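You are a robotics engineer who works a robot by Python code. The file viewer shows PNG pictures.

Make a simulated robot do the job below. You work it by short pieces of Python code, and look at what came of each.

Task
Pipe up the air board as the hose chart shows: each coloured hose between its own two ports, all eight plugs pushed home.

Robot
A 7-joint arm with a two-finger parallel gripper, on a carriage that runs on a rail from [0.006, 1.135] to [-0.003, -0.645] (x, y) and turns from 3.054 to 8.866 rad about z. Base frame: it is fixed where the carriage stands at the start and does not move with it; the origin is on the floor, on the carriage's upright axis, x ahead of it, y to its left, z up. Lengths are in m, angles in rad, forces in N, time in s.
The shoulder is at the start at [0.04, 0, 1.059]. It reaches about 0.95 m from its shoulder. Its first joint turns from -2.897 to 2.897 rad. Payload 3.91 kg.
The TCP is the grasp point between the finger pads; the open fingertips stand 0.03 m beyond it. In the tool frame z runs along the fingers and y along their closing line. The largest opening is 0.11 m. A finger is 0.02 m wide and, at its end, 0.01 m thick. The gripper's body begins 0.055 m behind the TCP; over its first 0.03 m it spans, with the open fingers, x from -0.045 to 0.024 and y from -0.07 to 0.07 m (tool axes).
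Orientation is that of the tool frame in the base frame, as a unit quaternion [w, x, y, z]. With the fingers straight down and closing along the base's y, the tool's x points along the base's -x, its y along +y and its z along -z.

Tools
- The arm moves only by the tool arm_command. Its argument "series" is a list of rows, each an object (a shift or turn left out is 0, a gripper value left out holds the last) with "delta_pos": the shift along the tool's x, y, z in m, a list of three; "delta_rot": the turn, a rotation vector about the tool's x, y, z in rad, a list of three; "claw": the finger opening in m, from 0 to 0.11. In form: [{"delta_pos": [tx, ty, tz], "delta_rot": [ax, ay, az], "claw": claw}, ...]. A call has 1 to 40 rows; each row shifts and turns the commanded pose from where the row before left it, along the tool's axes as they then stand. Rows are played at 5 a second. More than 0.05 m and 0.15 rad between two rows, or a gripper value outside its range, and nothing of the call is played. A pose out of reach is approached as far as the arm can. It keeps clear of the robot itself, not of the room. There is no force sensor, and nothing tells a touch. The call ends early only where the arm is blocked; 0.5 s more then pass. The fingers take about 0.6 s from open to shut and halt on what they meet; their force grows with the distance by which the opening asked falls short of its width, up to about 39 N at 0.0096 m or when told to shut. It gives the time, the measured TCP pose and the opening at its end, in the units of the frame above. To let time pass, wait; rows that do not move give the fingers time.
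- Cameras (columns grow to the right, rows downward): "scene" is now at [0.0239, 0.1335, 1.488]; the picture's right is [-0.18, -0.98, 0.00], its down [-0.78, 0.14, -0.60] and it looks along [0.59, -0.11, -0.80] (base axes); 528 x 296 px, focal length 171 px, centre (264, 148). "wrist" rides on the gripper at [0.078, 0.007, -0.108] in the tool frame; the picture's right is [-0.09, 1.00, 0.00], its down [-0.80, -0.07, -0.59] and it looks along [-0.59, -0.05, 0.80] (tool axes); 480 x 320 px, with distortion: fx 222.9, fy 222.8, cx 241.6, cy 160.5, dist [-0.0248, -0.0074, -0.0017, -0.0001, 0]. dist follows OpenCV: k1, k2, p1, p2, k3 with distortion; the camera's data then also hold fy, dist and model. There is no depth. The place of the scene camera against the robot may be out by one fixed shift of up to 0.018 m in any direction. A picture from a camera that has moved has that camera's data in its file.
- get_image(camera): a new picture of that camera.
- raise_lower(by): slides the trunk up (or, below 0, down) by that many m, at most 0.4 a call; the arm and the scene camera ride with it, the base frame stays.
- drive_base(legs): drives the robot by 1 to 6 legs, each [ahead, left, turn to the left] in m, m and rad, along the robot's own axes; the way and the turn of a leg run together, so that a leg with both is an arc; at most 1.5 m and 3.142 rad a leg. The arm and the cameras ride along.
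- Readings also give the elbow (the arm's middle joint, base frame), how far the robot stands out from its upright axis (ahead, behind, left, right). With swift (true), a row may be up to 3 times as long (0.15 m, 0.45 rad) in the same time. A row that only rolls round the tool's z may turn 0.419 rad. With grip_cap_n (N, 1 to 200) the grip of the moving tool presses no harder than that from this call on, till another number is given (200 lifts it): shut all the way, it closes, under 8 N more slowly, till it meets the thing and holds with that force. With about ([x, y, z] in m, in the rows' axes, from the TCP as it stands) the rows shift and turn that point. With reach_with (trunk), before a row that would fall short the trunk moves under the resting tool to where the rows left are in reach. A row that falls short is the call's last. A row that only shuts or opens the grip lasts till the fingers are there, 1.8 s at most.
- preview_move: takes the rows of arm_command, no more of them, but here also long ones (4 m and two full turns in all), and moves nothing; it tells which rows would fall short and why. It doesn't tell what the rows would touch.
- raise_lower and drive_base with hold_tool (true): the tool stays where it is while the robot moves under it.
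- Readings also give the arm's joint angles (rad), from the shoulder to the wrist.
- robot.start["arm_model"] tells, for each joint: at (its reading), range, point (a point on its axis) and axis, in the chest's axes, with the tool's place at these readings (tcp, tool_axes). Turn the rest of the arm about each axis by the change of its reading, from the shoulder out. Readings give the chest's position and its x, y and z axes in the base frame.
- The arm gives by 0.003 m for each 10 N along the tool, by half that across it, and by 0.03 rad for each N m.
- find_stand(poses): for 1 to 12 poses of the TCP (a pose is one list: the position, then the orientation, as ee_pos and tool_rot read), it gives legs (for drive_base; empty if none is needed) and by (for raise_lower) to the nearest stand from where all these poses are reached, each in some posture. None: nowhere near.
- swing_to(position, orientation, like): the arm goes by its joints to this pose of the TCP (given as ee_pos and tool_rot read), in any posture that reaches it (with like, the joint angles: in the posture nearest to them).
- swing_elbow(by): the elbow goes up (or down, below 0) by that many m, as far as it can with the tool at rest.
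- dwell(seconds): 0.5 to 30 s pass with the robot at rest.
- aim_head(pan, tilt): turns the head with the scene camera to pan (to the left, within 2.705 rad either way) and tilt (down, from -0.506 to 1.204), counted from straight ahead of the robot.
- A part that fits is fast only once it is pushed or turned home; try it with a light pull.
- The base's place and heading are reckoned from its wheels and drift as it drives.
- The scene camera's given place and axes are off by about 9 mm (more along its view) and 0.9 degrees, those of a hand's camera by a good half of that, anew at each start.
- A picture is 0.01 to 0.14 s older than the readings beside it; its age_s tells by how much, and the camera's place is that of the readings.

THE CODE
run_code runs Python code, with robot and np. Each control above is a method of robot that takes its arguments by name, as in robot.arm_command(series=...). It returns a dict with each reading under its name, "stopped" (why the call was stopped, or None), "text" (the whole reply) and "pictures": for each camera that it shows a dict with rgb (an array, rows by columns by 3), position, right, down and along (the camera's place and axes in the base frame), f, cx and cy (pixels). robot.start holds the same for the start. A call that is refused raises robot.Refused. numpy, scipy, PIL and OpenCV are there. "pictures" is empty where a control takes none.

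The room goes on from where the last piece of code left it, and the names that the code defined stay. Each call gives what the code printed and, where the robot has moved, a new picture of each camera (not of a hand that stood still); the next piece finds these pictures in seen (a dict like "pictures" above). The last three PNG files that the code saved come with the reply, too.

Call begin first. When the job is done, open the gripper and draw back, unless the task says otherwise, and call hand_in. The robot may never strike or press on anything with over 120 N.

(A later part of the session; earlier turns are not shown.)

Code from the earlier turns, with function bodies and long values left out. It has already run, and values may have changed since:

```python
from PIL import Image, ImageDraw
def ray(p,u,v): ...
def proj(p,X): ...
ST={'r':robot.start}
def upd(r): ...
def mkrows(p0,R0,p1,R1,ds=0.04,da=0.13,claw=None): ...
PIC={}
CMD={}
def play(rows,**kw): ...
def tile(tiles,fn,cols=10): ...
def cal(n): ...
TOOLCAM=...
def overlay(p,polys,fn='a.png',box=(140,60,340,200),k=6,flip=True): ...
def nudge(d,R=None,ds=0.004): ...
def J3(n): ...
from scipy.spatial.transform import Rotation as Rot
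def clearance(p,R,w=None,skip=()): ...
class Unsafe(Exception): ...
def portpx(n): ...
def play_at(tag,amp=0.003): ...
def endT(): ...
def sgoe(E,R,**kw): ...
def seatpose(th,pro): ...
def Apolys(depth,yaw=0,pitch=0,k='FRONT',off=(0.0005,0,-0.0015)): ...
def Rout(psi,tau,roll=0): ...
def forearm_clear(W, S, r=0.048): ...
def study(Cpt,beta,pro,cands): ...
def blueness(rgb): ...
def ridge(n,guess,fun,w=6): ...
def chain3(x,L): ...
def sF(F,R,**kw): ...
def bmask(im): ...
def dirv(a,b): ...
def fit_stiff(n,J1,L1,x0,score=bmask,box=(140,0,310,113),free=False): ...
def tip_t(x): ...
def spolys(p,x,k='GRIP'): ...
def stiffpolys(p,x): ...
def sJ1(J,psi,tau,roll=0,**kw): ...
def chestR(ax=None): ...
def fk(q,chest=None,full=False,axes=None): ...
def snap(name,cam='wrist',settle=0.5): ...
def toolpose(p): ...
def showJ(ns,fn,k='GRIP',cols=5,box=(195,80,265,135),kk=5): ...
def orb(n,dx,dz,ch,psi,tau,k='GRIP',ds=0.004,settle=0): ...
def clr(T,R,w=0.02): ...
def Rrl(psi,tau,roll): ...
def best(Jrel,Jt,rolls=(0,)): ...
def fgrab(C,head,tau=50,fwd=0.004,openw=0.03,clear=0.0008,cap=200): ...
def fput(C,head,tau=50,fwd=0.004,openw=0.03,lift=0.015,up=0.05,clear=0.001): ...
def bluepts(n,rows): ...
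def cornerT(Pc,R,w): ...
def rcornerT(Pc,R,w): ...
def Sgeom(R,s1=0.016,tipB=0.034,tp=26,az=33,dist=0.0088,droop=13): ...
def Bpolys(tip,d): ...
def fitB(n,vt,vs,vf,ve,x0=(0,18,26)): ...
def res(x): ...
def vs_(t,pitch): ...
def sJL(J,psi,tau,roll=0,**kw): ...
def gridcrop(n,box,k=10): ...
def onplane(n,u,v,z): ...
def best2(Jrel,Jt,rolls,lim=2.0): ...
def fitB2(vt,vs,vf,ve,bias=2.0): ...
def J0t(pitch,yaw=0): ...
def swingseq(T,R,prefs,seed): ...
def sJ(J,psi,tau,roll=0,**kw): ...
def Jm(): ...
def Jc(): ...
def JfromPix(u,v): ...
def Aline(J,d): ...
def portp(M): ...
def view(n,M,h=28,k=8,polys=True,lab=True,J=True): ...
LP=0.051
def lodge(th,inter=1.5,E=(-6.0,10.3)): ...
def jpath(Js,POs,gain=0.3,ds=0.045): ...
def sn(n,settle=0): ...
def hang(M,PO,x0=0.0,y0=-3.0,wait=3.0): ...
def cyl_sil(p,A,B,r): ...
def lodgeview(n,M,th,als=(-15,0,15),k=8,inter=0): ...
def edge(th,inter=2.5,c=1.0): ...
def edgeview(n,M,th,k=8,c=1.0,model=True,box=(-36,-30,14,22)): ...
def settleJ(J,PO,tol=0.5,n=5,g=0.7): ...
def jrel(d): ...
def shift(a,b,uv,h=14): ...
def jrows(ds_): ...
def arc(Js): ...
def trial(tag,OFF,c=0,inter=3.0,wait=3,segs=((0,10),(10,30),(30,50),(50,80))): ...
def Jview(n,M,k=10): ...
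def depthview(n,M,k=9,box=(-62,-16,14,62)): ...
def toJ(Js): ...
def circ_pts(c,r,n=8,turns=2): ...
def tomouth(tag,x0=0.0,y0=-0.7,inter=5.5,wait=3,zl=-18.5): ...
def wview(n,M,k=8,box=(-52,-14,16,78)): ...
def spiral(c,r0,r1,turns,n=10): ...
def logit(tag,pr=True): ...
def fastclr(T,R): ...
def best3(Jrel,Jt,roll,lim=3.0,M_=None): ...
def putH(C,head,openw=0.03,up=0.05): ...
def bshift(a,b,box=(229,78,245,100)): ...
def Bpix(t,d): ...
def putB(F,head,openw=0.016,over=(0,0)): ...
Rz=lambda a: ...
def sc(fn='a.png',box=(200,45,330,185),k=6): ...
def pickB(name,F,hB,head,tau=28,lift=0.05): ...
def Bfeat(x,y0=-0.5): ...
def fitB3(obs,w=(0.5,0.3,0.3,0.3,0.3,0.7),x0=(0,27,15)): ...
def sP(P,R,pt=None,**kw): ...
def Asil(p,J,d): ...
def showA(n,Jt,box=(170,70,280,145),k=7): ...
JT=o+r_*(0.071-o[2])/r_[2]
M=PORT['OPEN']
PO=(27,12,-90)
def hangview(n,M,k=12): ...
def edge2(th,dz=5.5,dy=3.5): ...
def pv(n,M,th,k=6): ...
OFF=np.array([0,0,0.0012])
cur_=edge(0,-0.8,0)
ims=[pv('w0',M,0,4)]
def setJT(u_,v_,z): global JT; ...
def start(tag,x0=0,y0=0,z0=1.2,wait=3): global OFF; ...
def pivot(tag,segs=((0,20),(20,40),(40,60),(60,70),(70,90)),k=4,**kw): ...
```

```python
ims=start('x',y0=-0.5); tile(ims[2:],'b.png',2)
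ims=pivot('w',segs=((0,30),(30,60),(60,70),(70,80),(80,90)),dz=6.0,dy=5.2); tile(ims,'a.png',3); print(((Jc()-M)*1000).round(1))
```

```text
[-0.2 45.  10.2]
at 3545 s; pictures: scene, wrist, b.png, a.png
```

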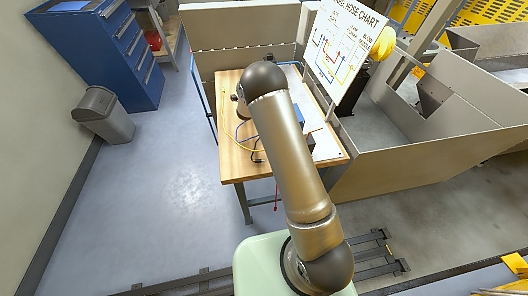

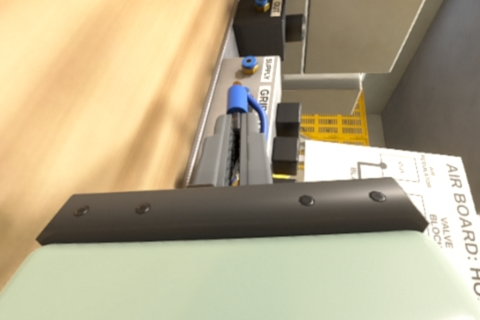

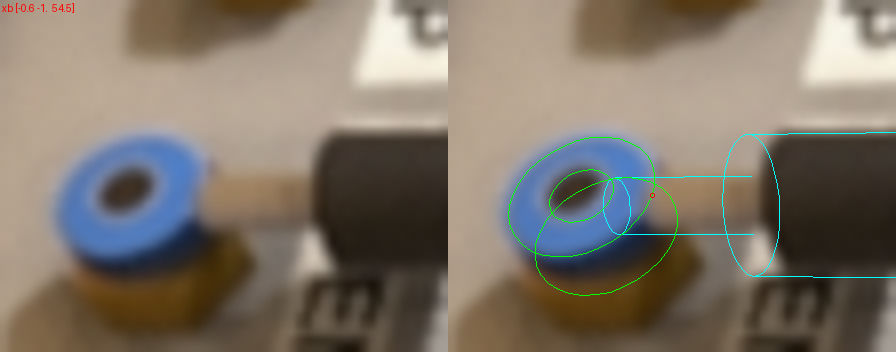

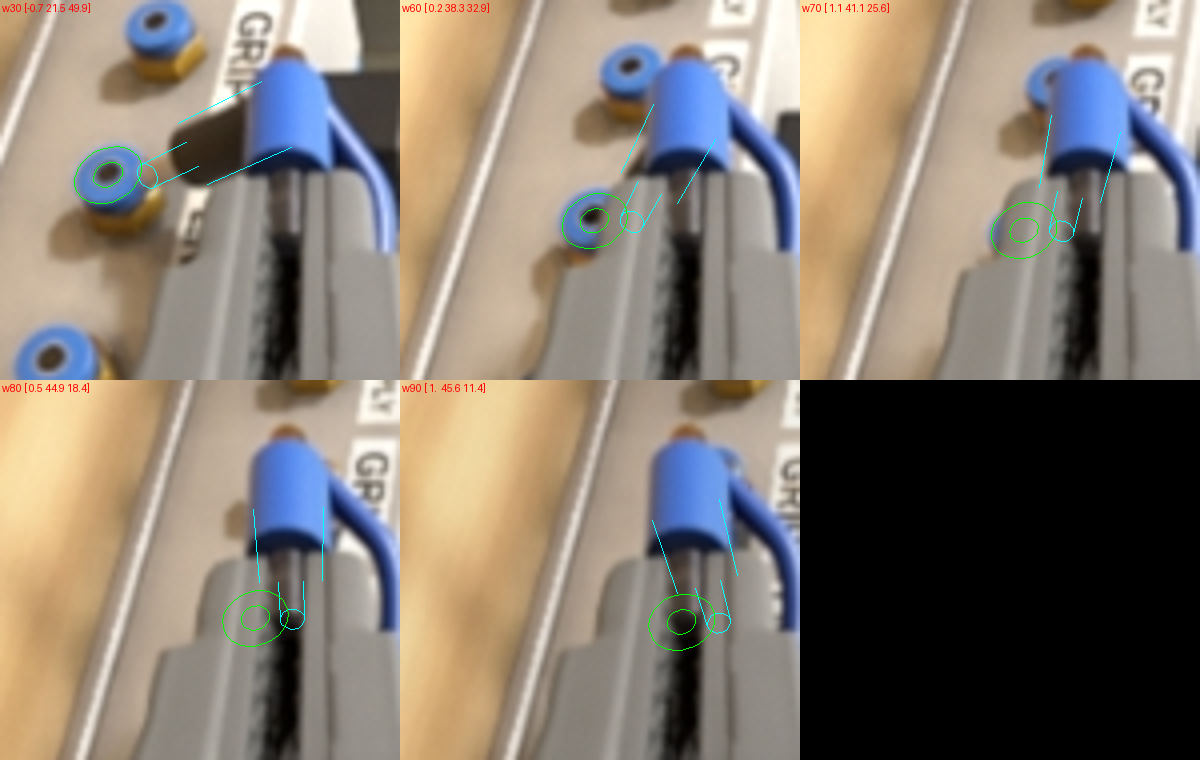

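```python
toJ([(0,46.5,7),(0,46.3,-4),(0,44.5,-17)]); sn('w1'); im1=pv('w1',M,110,7); im1.save('a.png'); print(((Jm()-M)*1000).round(1))
```

```text
[  1.1  45.2 -15.6]
at 3546 s; pictures: scene, wrist, a.png
```

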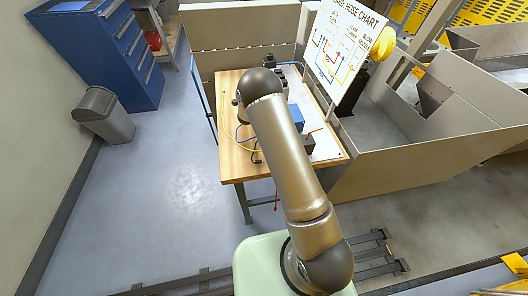

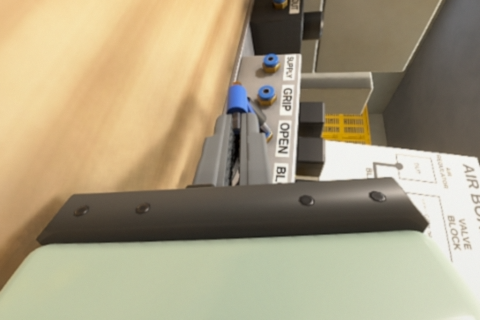

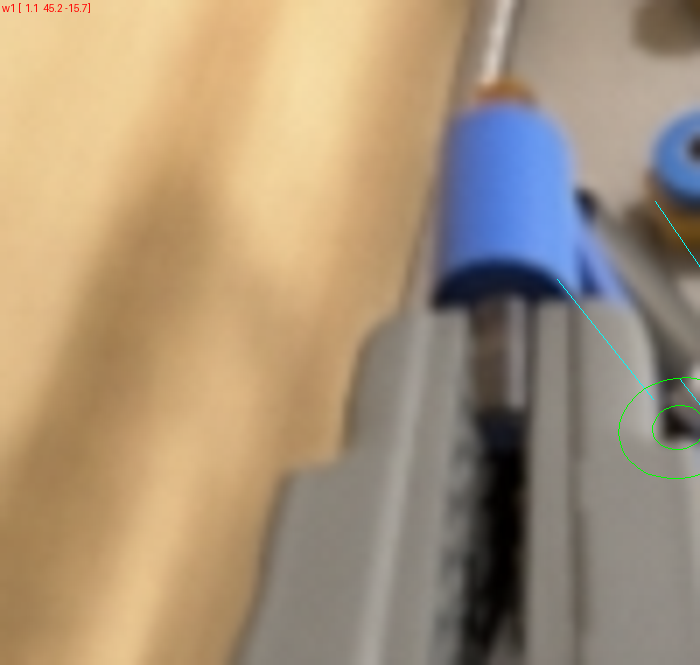

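```python
p=cal('w1'); tile([overlay(p,pl,None,box=(225,80,290,155),k=10,flip=False) for pl in ([],portp(M))],'a.png',2)
```

```text
at 3546 s; pictures: a.png
```

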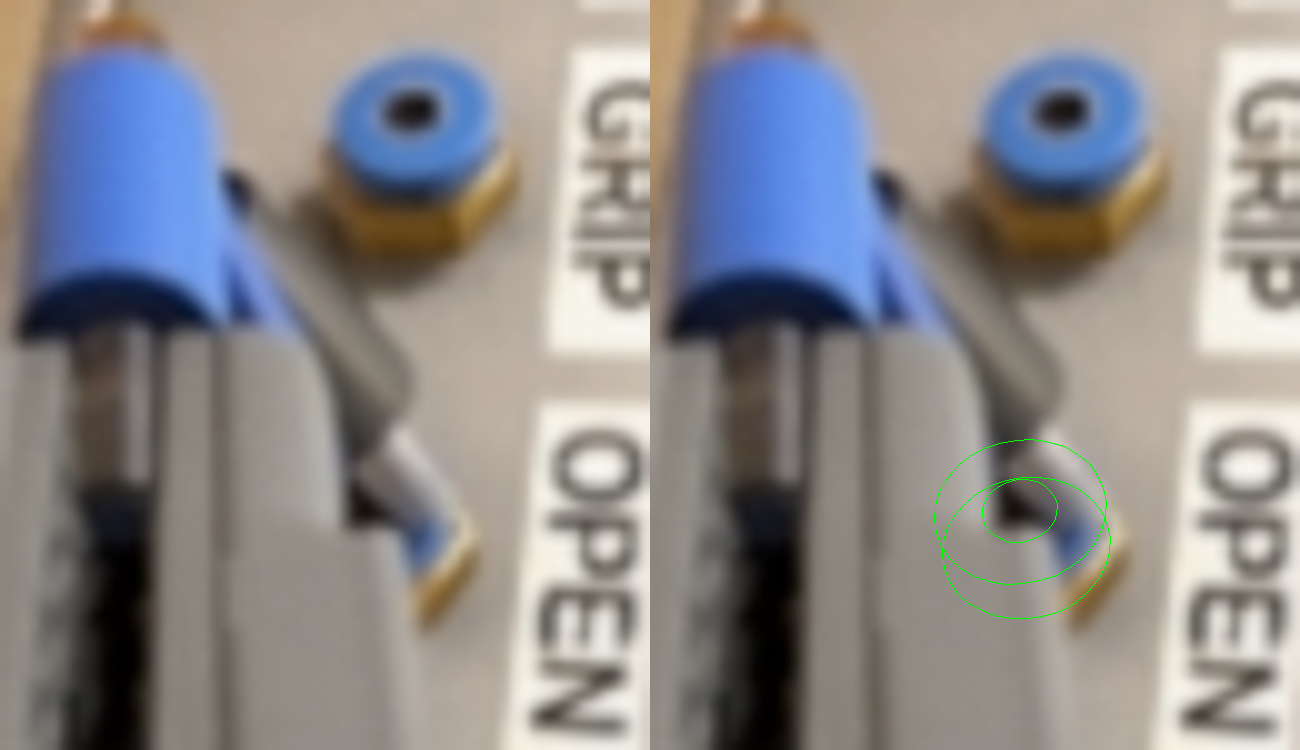

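```python
def lv(n,k=8):
    p=cal(n); im=overlay(p,portp(M)[:1],None,box=(225,80,285,150),k=k,flip=False); ImageDraw.Draw(im).text((2,2),'%s %s'%(n,((p['t']+p['Rt']@JT-M)*1000).round(1)),fill=(255,0,0)); return im
toJ([(0,45.8,-17)]); sn('w2'); lv('w2',10).save('a.png')
```

```text
at 3547 s; pictures: scene, wrist, a.png
```

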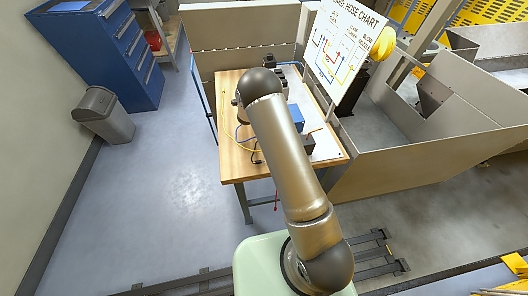

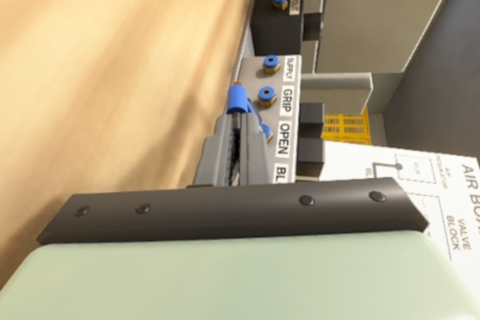

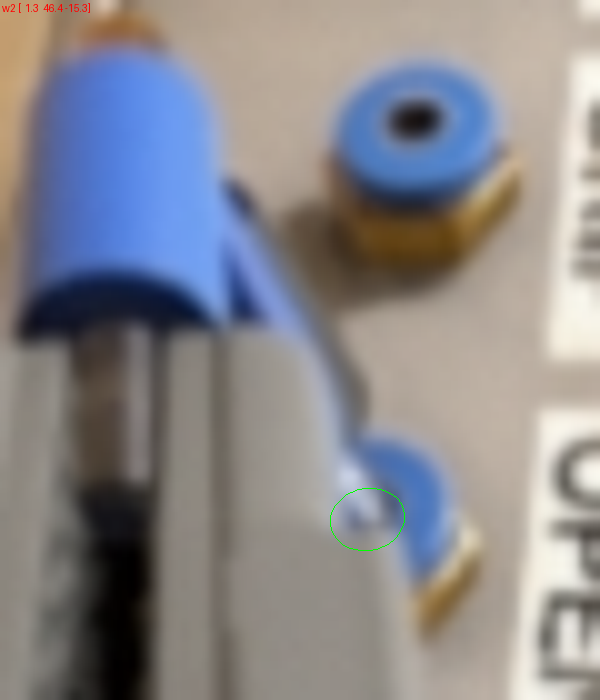

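```python
toJ([(0,45,-10),(0,43.5,-3),(0,43,0.8)]); sn('p0'); ns=['p0']
for i,y in enumerate((41,39,37,35)):
    toJ([(0,y,0.8)]); sn('p%d'%(i+1)); print(y,((Jm()-M)*1000).round(1),bshift('p0','p%d'%(i+1),box=(229,80,245,100)).round(2),ST['r']['grip_width'])
tile([gridcrop(n,(205,70,270,150),5) for n in ns],'a.png',5)
```

```text
41 [ 0.2 42.1  0.4] [ 0.21 -0.04] 0.0054
39 [ 0.9 40.5  2.2] [ 0.03 -0.15] 0.0054
37 [ 0.7 37.6  2. ] [ 0.15 -0.2 ] 0.0054
35 [ 1.4 35.9  1.6] [ 0.19 -0.29] 0.0054
at 3550 s; pictures: scene, wrist, a.png
```

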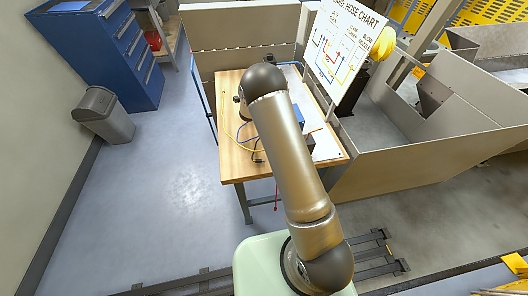

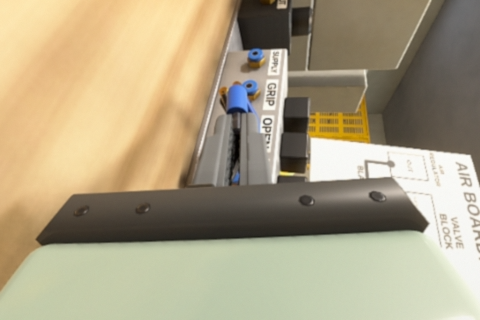

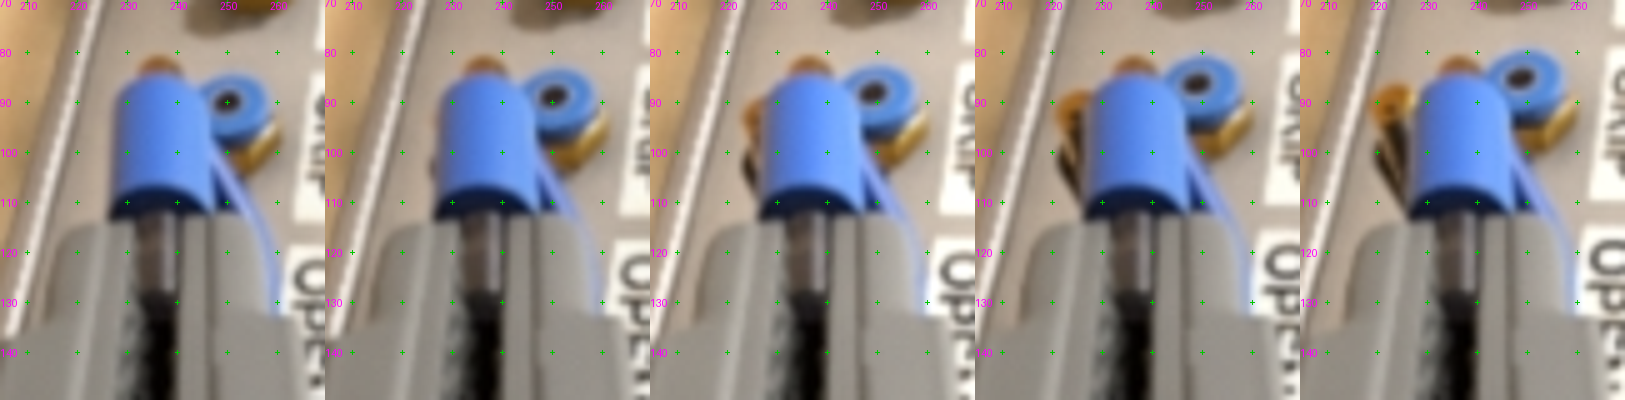

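```python
toJ([(0,40,0.8),(0,44,0.8),(0,47,0.5)]); ns=[]; sn('p0')
for i,y in enumerate((43,40.5,38.5,36.5)):
    toJ([(0,y,0.5)]); sn('p%d'%(i+1)); print(y,((Jm()-M)*1000).round(1),bshift('p0','p%d'%(i+1),box=(229,80,245,100)).round(2),ST['r']['grip_width'])
tile([gridcrop(n,(205,70,270,150),5) for n in ns],'a.png',5)
```

```text
43 [ 1.6 44.4  0.2] [ 0.09 -0.05] 0.0054
40.5 [ 1.2 42.1  0.7] [ 0.31 -0.05] 0.0054
38.5 [ 0.8 39.2 -0. ] [ 0.01 -0.14] 0.0054
36.5 [ 1.8 37.3  1.3] [ 0.21 -0.17] 0.0054
at 3554 s; pictures: scene, wrist, a.png
```

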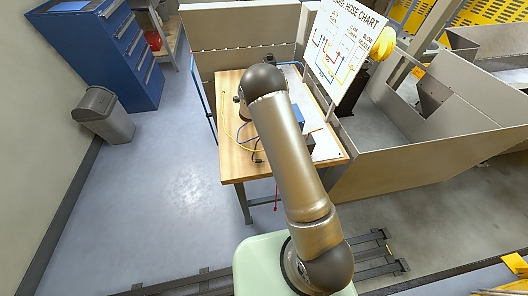

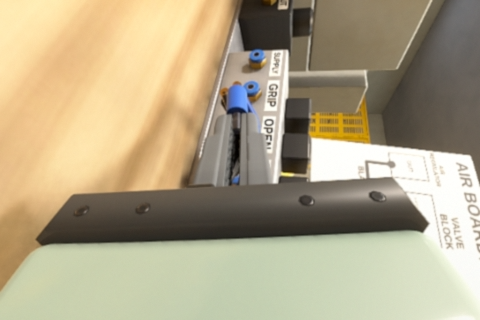

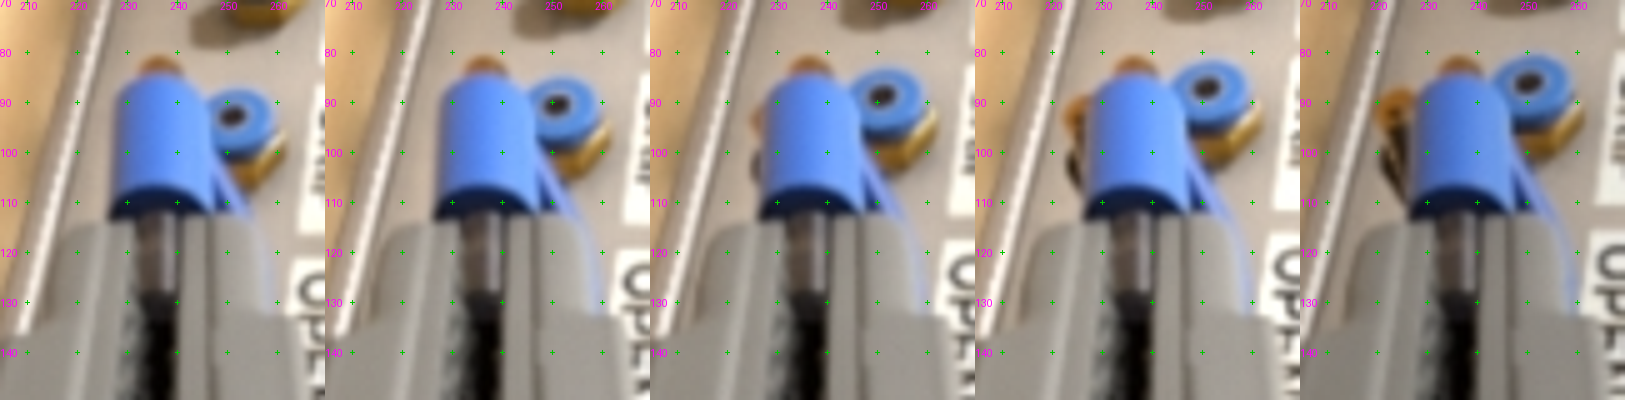

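```python
def pushtest(z,ys=(43,40.5,38.5,36.5),x=0):
    global ns
    toJ([(x,42,z),(x,46.5,z)]); ns=[]; sn('p0')
    for i,y in enumerate(ys):
        toJ([(x,y,z)]); sn('p%d'%(i+1)); print(y,((Jm()-M)*1000).round(1),bshift('p0','p%d'%(i+1),box=(229,80,245,100)).round(2),ST['r']['grip_width'])
    return [gridcrop(n,(205,70,270,150),5) for n in ns]
tile(pushtest(6.5),'a.png',5)
```

```text
43 [ 0.5 44.4  6.8] [-0.09 -0.22] 0.0054
40.5 [ 1.3 41.6  7.1] [ 0.27 -0.23] 0.0054
38.5 [ 0.6 38.2  6.6] [ 0.18 -0.19] 0.0054
36.5 [ 1.2 37.3  7.2] [ 0.07 -0.14] 0.0054
at 3556 s; pictures: scene, wrist, a.png
```

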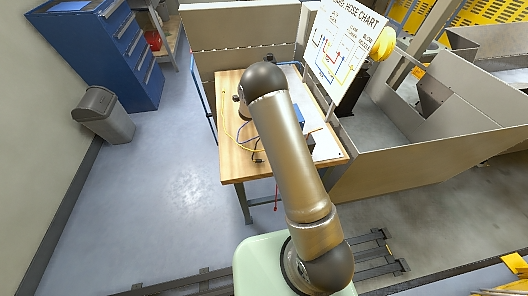

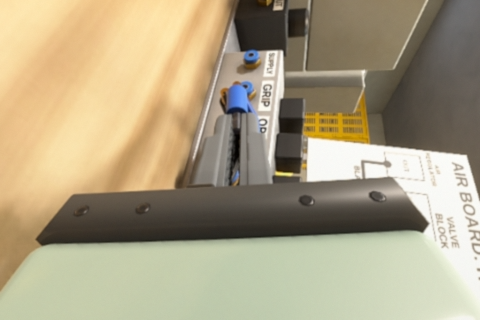

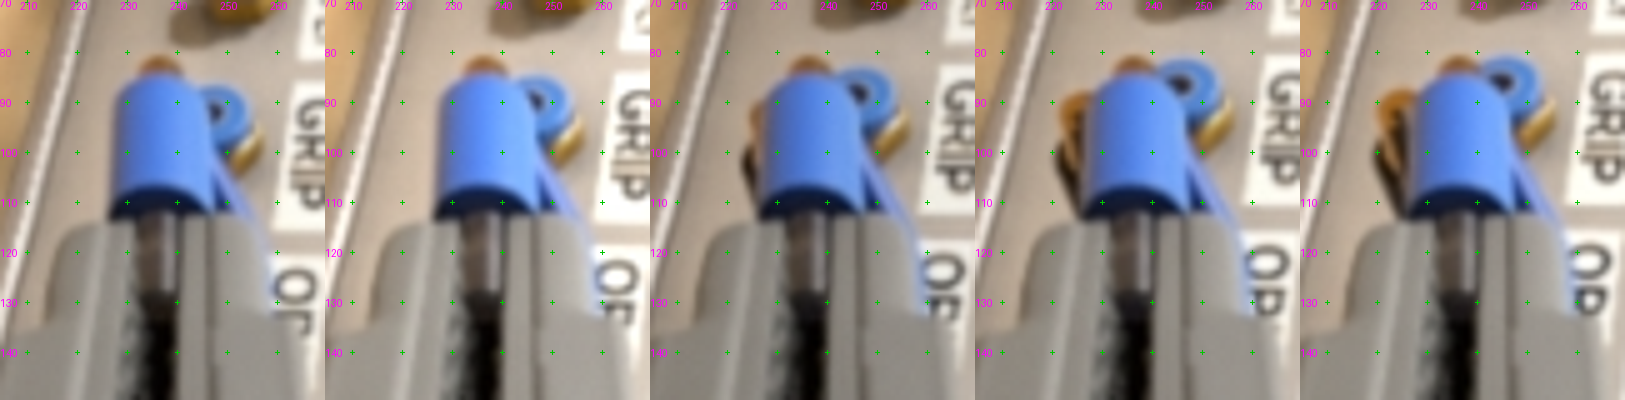

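```python
toJ([(0,42,3),(0,45.5,1)])
def reroll(po,J=None):
    global PO
    J=Jc() if J is None else M+np.array(J)/1000; PO=po; R=Rout(*po); R0=CMD['R']; rv=Rot.from_matrix(R@R0.T).as_rotvec(); n=int(np.linalg.norm(rv)/0.07)+1; J0=Jc(); rows=[]; p,Rp=CMD['p'],R0
    for t in np.linspace(0,1,n+1)[1:]:
        Ri=Rot.from_rotvec(rv*t).as_matrix()@R0; T=J0+t*(J-J0)-Ri@JT; c=clearance(T,Ri)[0]
        if c[0]<1.5: raise Unsafe(str(c))
        rows+=mkrows(p,Rp,T,Ri,0.045,0.14); p,Rp=T,Ri
    if not play(rows): raise Unsafe('stopped')
    CMD['p'],CMD['R']=p,Rp
reroll((27,12,-115)); tile(pushtest(1.0),'a.png',5)
```

```text
43 [ 0.2 44.1  1. ] [0.34 0.08] 0.0054
40.5 [ 0.3 42.5  0.7] [0.39 0.04] 0.0054
38.5 [-0.2 40.8  1.1] [ 0.65 -0.36] 0.0054
36.5 [-0.5 39.3  0.7] [ 0.66 -1.  ] 0.0054
at 3562 s; pictures: scene, wrist, a.png
```

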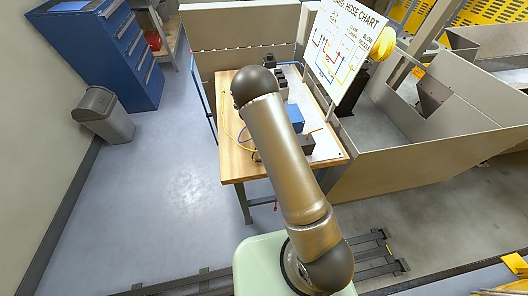

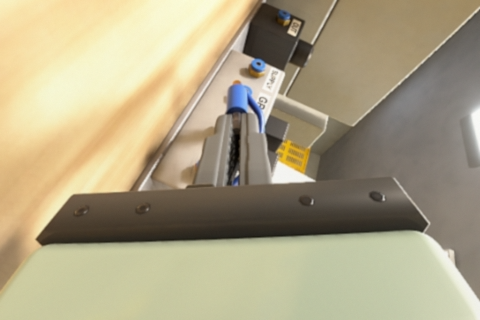

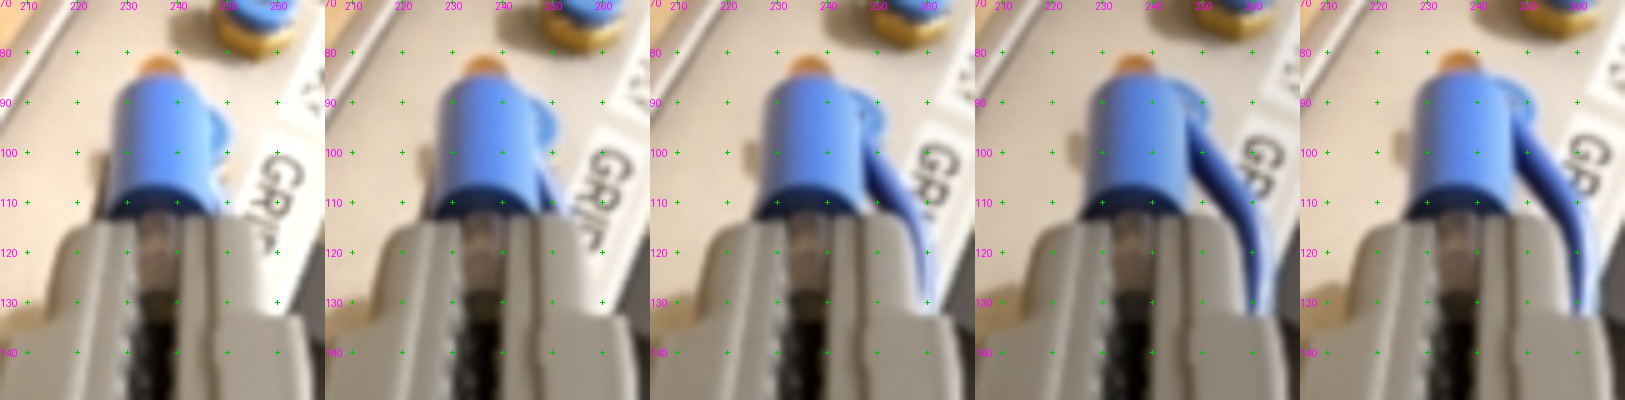

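```python
ns=[]
for i,y in enumerate((35,33.5,32)):
    toJ([(0,y,1.0)]); sn('q%d'%(i+1)); print(y,((Jm()-M)*1000).round(1),bshift('p0','q%d'%(i+1),box=(229,80,245,100)).round(2),ST['r']['grip_width'])
    if (Jm()-M)[1]*1000-y>4.5: break
tile([gridcrop(n,(205,70,270,150),6) for n in ns],'a.png',4)
```

```text
35 [ 0.8 38.4  1.7] [ 0.67 -2.36] 0.0054
33.5 [-0.1 35.8  0.4] [ 0.51 -4.07] 0.0053
32 [ 0.1 36.1  0.9] [ 0.4  -4.92] 0.0053
at 3564 s; pictures: scene, wrist, a.png
```

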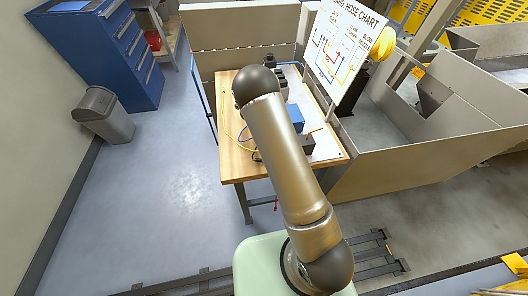

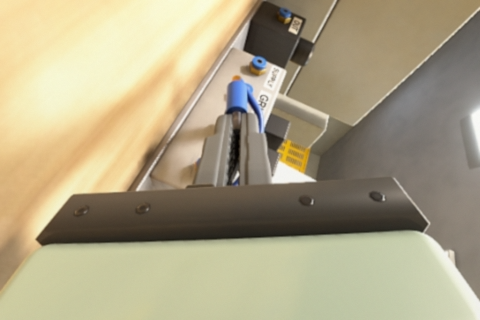

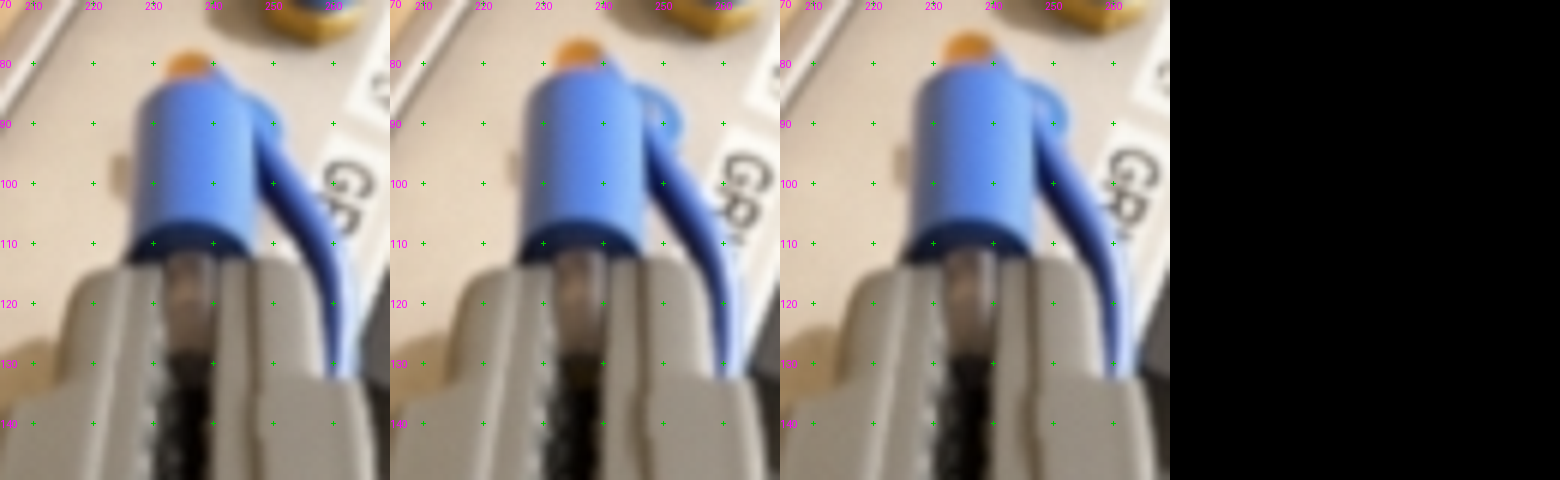

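```python
toJ([(0,38,1),(0,42,1)]); sn('r0'); reroll((27,14,-80)); reroll((27,14,-40)); reroll((27,14,0)); reroll((27,14,30)); sn('r1')
depthview('r1',M,k=10,box=(-62,-20,20,62)).save('a.png')
```

```text
at 3575 s; pictures: scene, wrist, a.png
```

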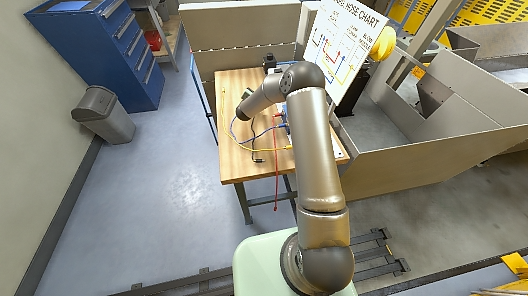

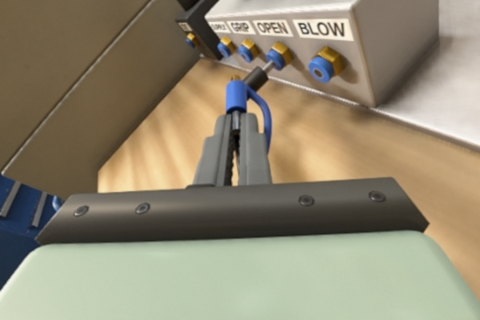

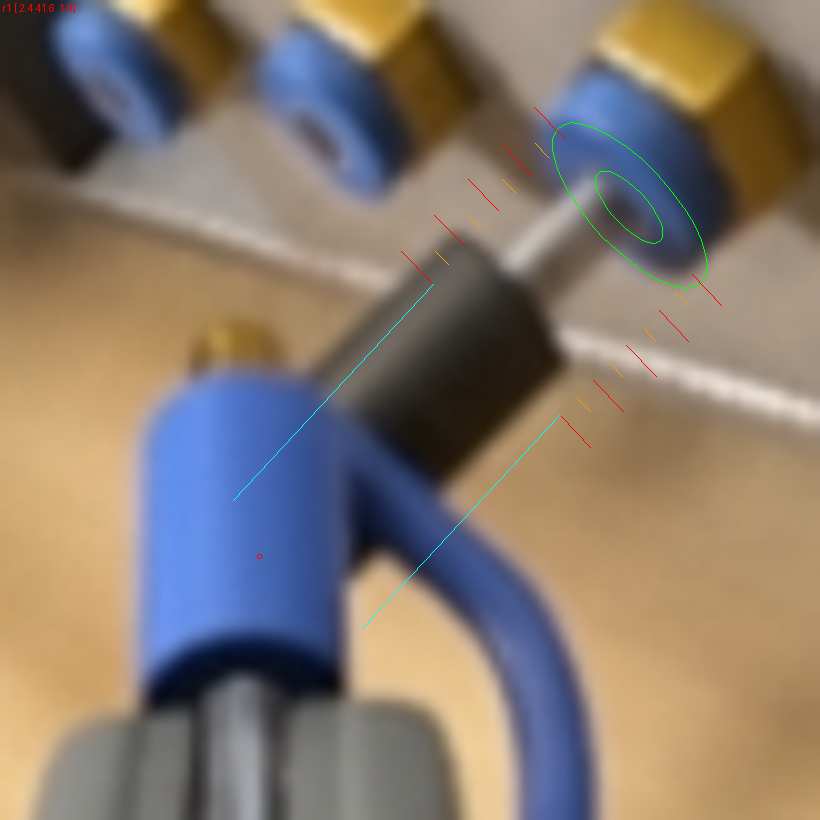

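```python
toJ([(0,45,1)]); reroll((27,14,-20)); reroll((27,13,-65)); reroll((27,12,-105)); 
ims=pushtest(1.0,ys=(42,39,36,34)); tile(ims,'a.png',5)
```

```text
42 [ 1.8 42.1  1.9] [0.09 0.26] 0.0053
39 [ 1.4 38.7  0.8] [-0.22  0.12] 0.0053
36 [ 0.5 36.9  1.1] [0.3  0.24] 0.0053
34 [ 0.4 34.7  1.7] [0.35 0.16] 0.0053
at 3587 s; pictures: scene, wrist, a.png
```

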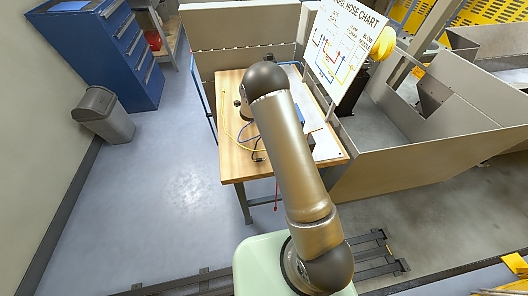

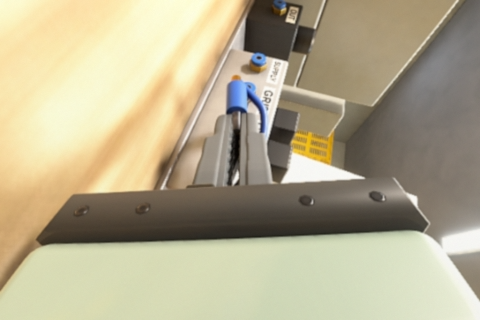

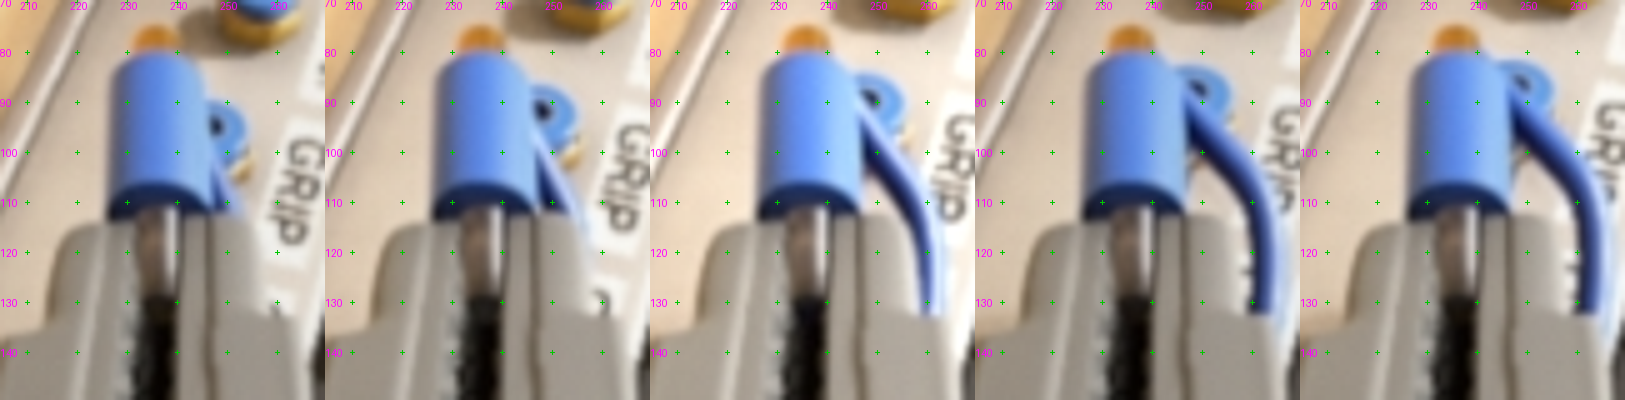

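```python
ns=[]; sn('q0')
print(((Jm()-M)*1000).round(1),((Jc()-M)*1000).round(1),PO,JT)
from PIL import Image
im=Image.fromarray(PIC['q0']['rgb']).resize((1440,960),Image.BICUBIC); im.save('a.png')
gridcrop('q0',(170,50,300,160),8).save('b.png')
```

```text
[ 0.4 34.7  1.7] [ 0. 34.  1.] (27, 12, -105) [ 0.0065 -0.0004  0.068 ]
at 3587 s; pictures: a.png, b.png
```

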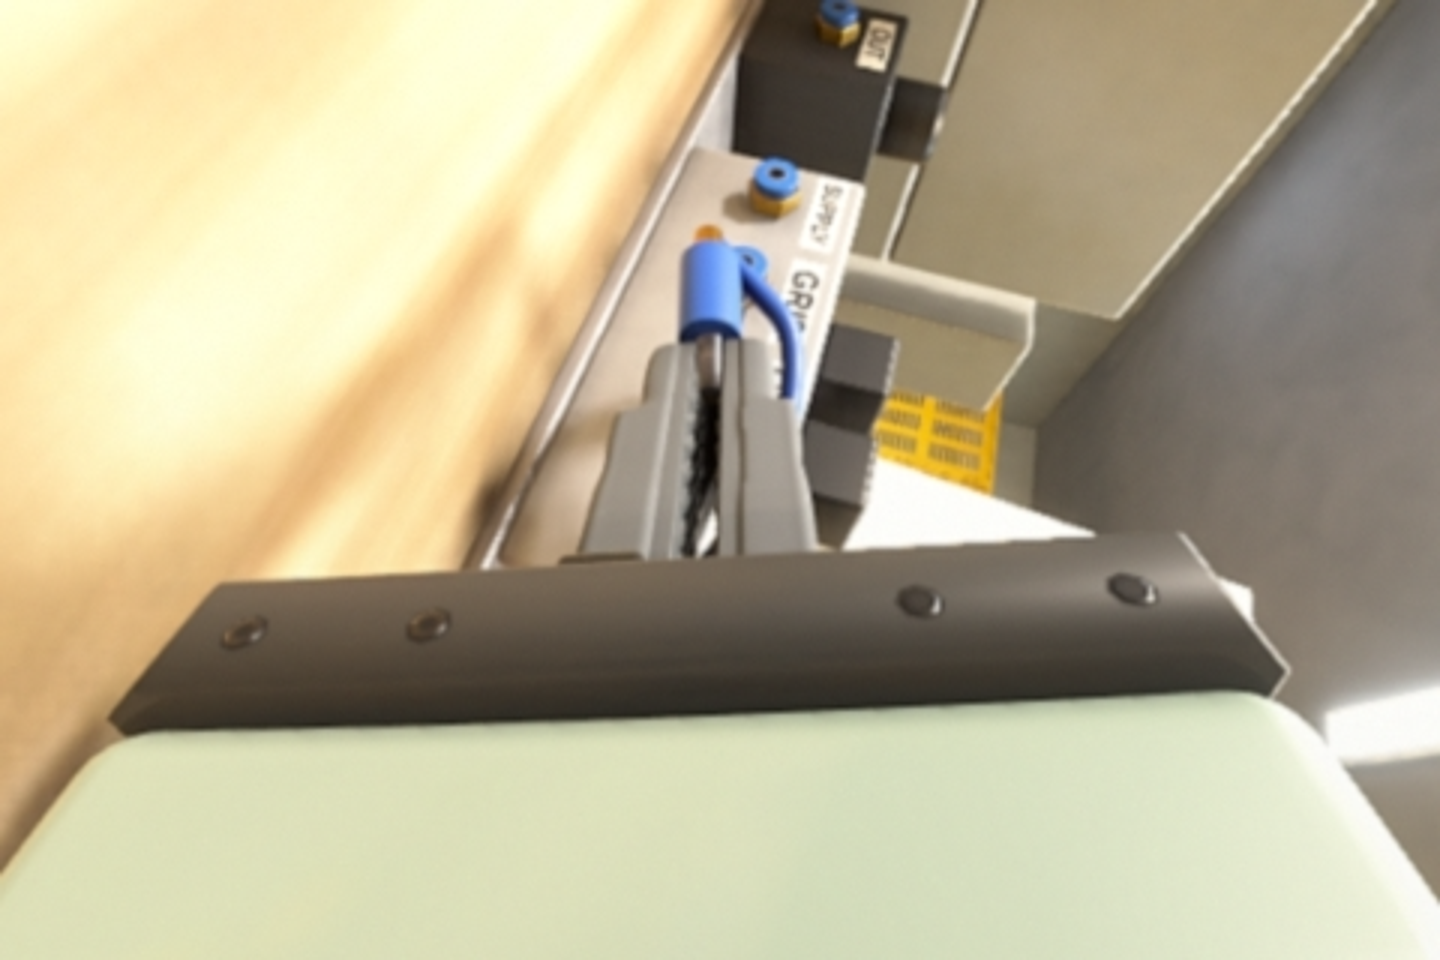

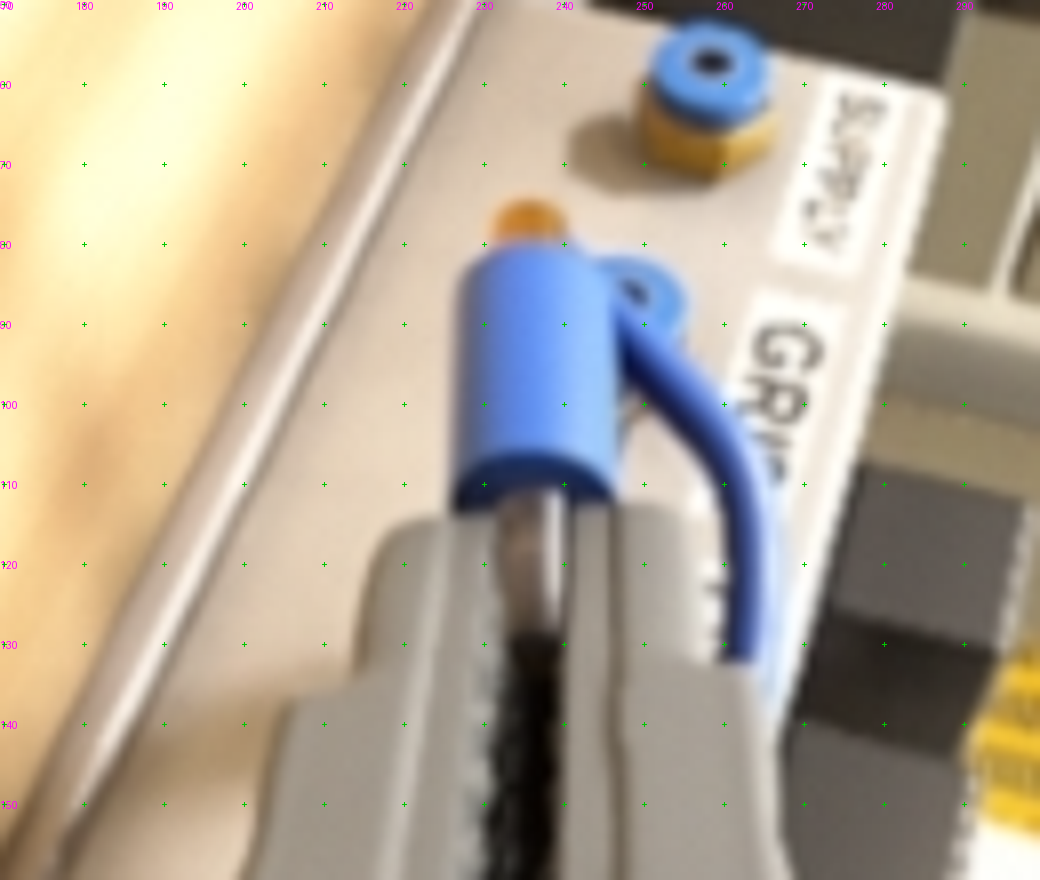

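```python
def pstep(tag,js,ref='q0',box=(205,65,275,140),k=5):
    ims=[]
    for i,j in enumerate(js):
        toJ([j]); n='%s%d'%(tag,i); sn(n)
        lag_=(Jm()-Jc())*1000
        try: b=bshift(ref,n,box=(226,74,247,108)).round(2)
        except Exception as e: b=None
        print(j,'lag',lag_.round(1),'B',b,ST['r']['grip_width']); ims.append(gridcrop(n,box,k))
    return ims
ims=pstep('r',[(0,32,1),(0,30.5,1),(0,29,1)])
tile(ims,'a.png',3)
```

```text
(0, 32, 1) lag [1.3 1.8 0.2] B [-0.17 -1.53] 0.0053
(0, 30.5, 1) lag [1.6 2.1 1.1] B [-0.31 -2.24] 0.0053
(0, 29, 1) lag [1.6 1.8 0.7] B [-0.51 -3.32] 0.0053
at 3588 s; pictures: scene, wrist, a.png
```

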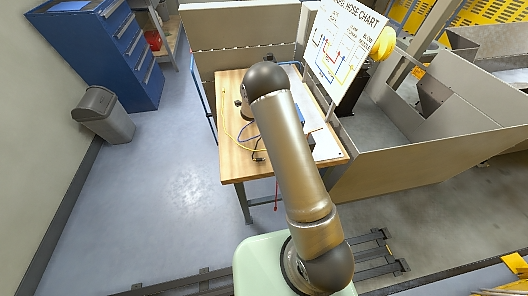

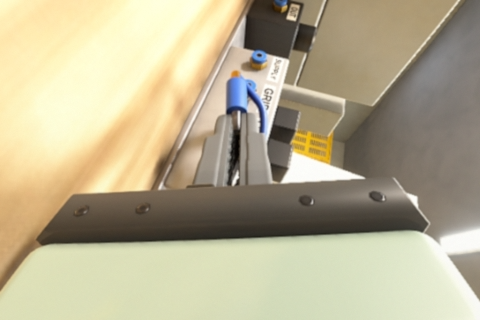

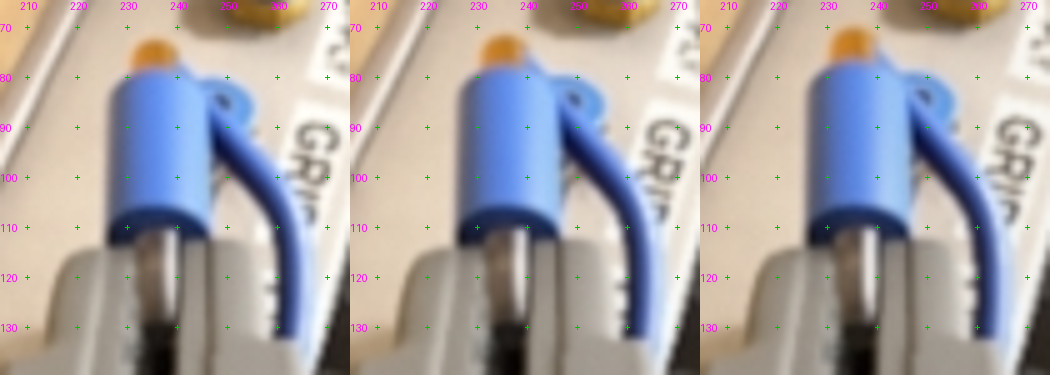

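```python
ims=[]
for i,r_ in enumerate((2.0,3.5)):
    toJ(circ_pts((0,29,1),r_,8,2)); n='w%d'%i; sn(n)
    print(r_,'lag',((Jm()-Jc())*1000).round(1),bshift('q0',n,box=(226,74,247,108)).round(2),ST['r']['grip_width']); ims.append(gridcrop(n,(205,60,275,140),6))
tile(ims,'a.png',2)
```

```text
2.0 lag [1.8 2.  0.1] [-0.55 -3.63] 0.0054
3.5 lag [ 0.6  1.1 -0.2] [-0.71 -3.68] 0.0054
at 3596 s; pictures: scene, wrist, a.png
```

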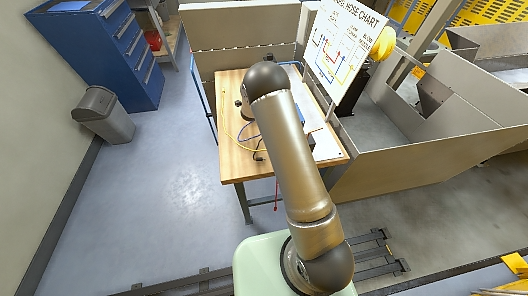

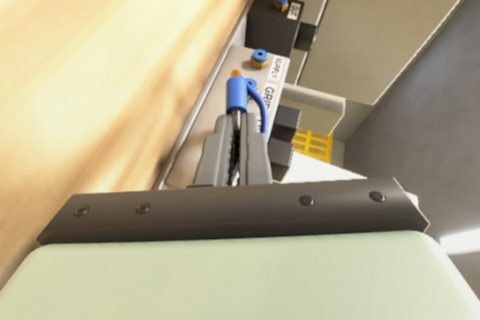

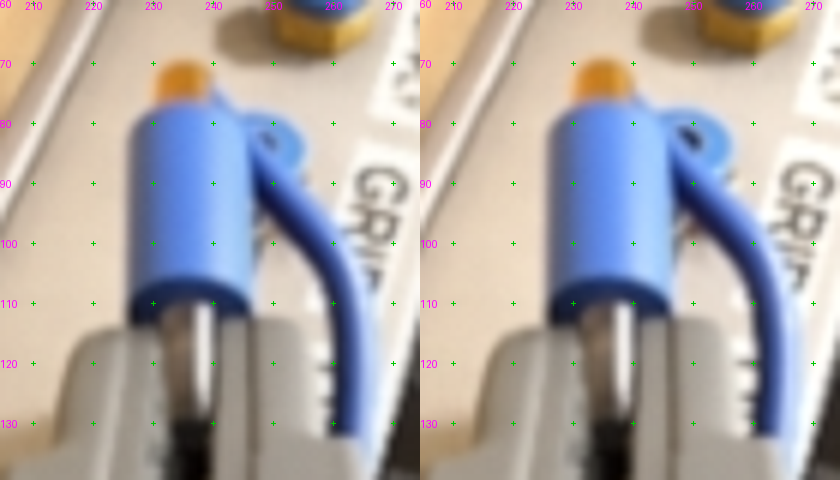

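```python
ims=pstep('s',[(0,28,1),(0,27,1),(0,26,1)],ref='w1',box=(205,60,275,140))
tile(ims,'a.png',3)
```

```text
(0, 28, 1) lag [ 1.   2.3 -0.8] B [-0.19 -0.28] 0.0054
(0, 27, 1) lag [ 1.6  3.5 -0.5] B [ 0.02 -0.34] 0.0054
(0, 26, 1) lag [2.2 2.4 0.5] B [-0.14 -0.99] 0.0054
at 3598 s; pictures: scene, wrist, a.png
```

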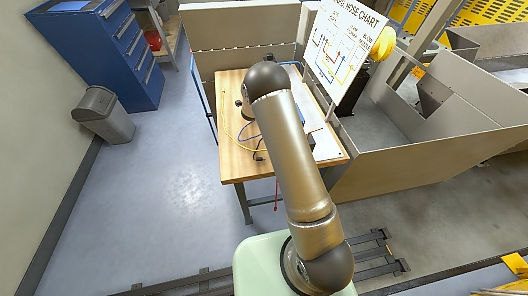

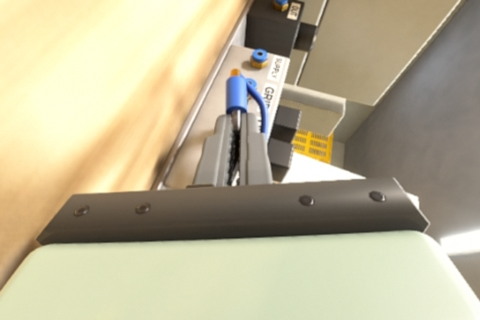

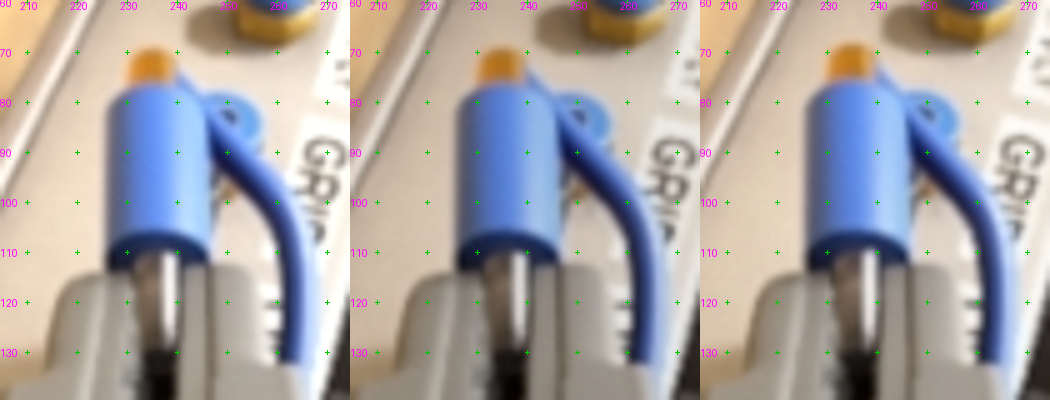

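```python
ims=[]
for i,r_ in enumerate((3.5,5.0)):
    toJ(circ_pts((0,26,1),r_,8,2)); n='x%d'%i; sn(n)
    print(r_,'lag',((Jm()-Jc())*1000).round(1),bshift('w1',n,box=(226,74,247,108)).round(2),ST['r']['grip_width']); ims.append(gridcrop(n,(205,60,275,140),6))
tile(ims,'a.png',2)
```

```text
3.5 lag [2.  0.7 0.3] [-0.29 -1.32] 0.0054
5.0 lag [ 2.1  0.4 -0.2] [-0.4  -1.23] 0.0054
at 3606 s; pictures: scene, wrist, a.png
```

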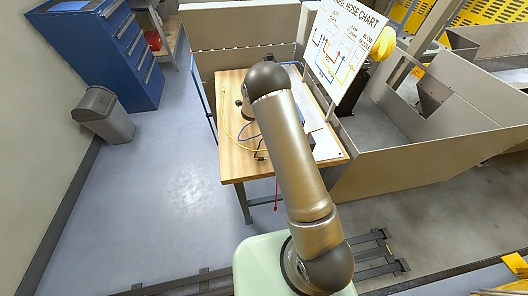

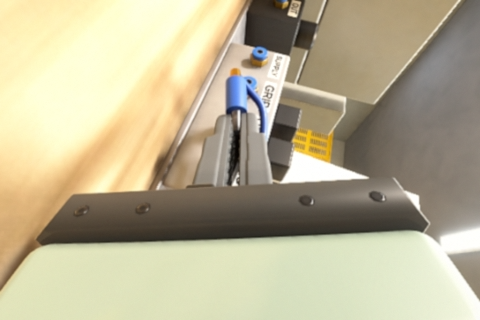

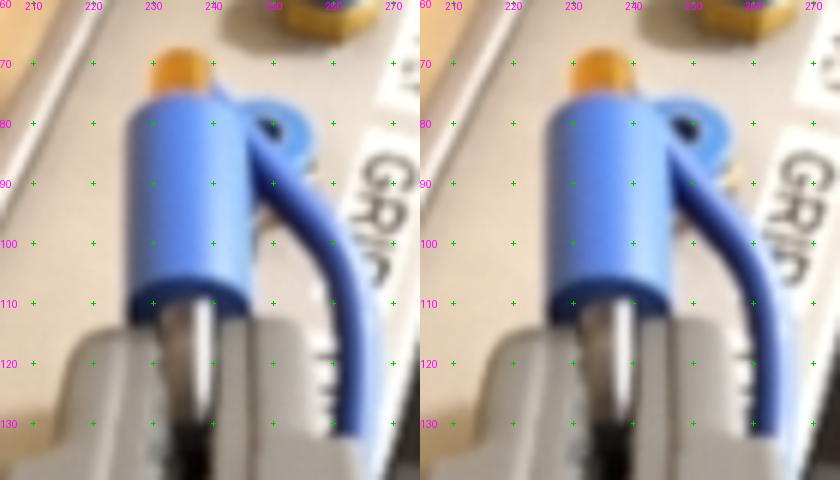

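```python
toJ([(0,34,1),(0,42,1)]); sn('y0')
toJ([(0,42,7)]); sn('y1')
toJ([(0,42,-7)]); sn('y2')
toJ([(0,42,0)])
tile([depthview(n,M,k=6,box=(-50,-45,40,50)) for n in ('y0','y1','y2')]+[gridcrop(n,(195,60,285,155),6) for n in ('y0','y1','y2')],'a.png',3)
```

```text
at 3609 s; pictures: scene, wrist, a.png
```

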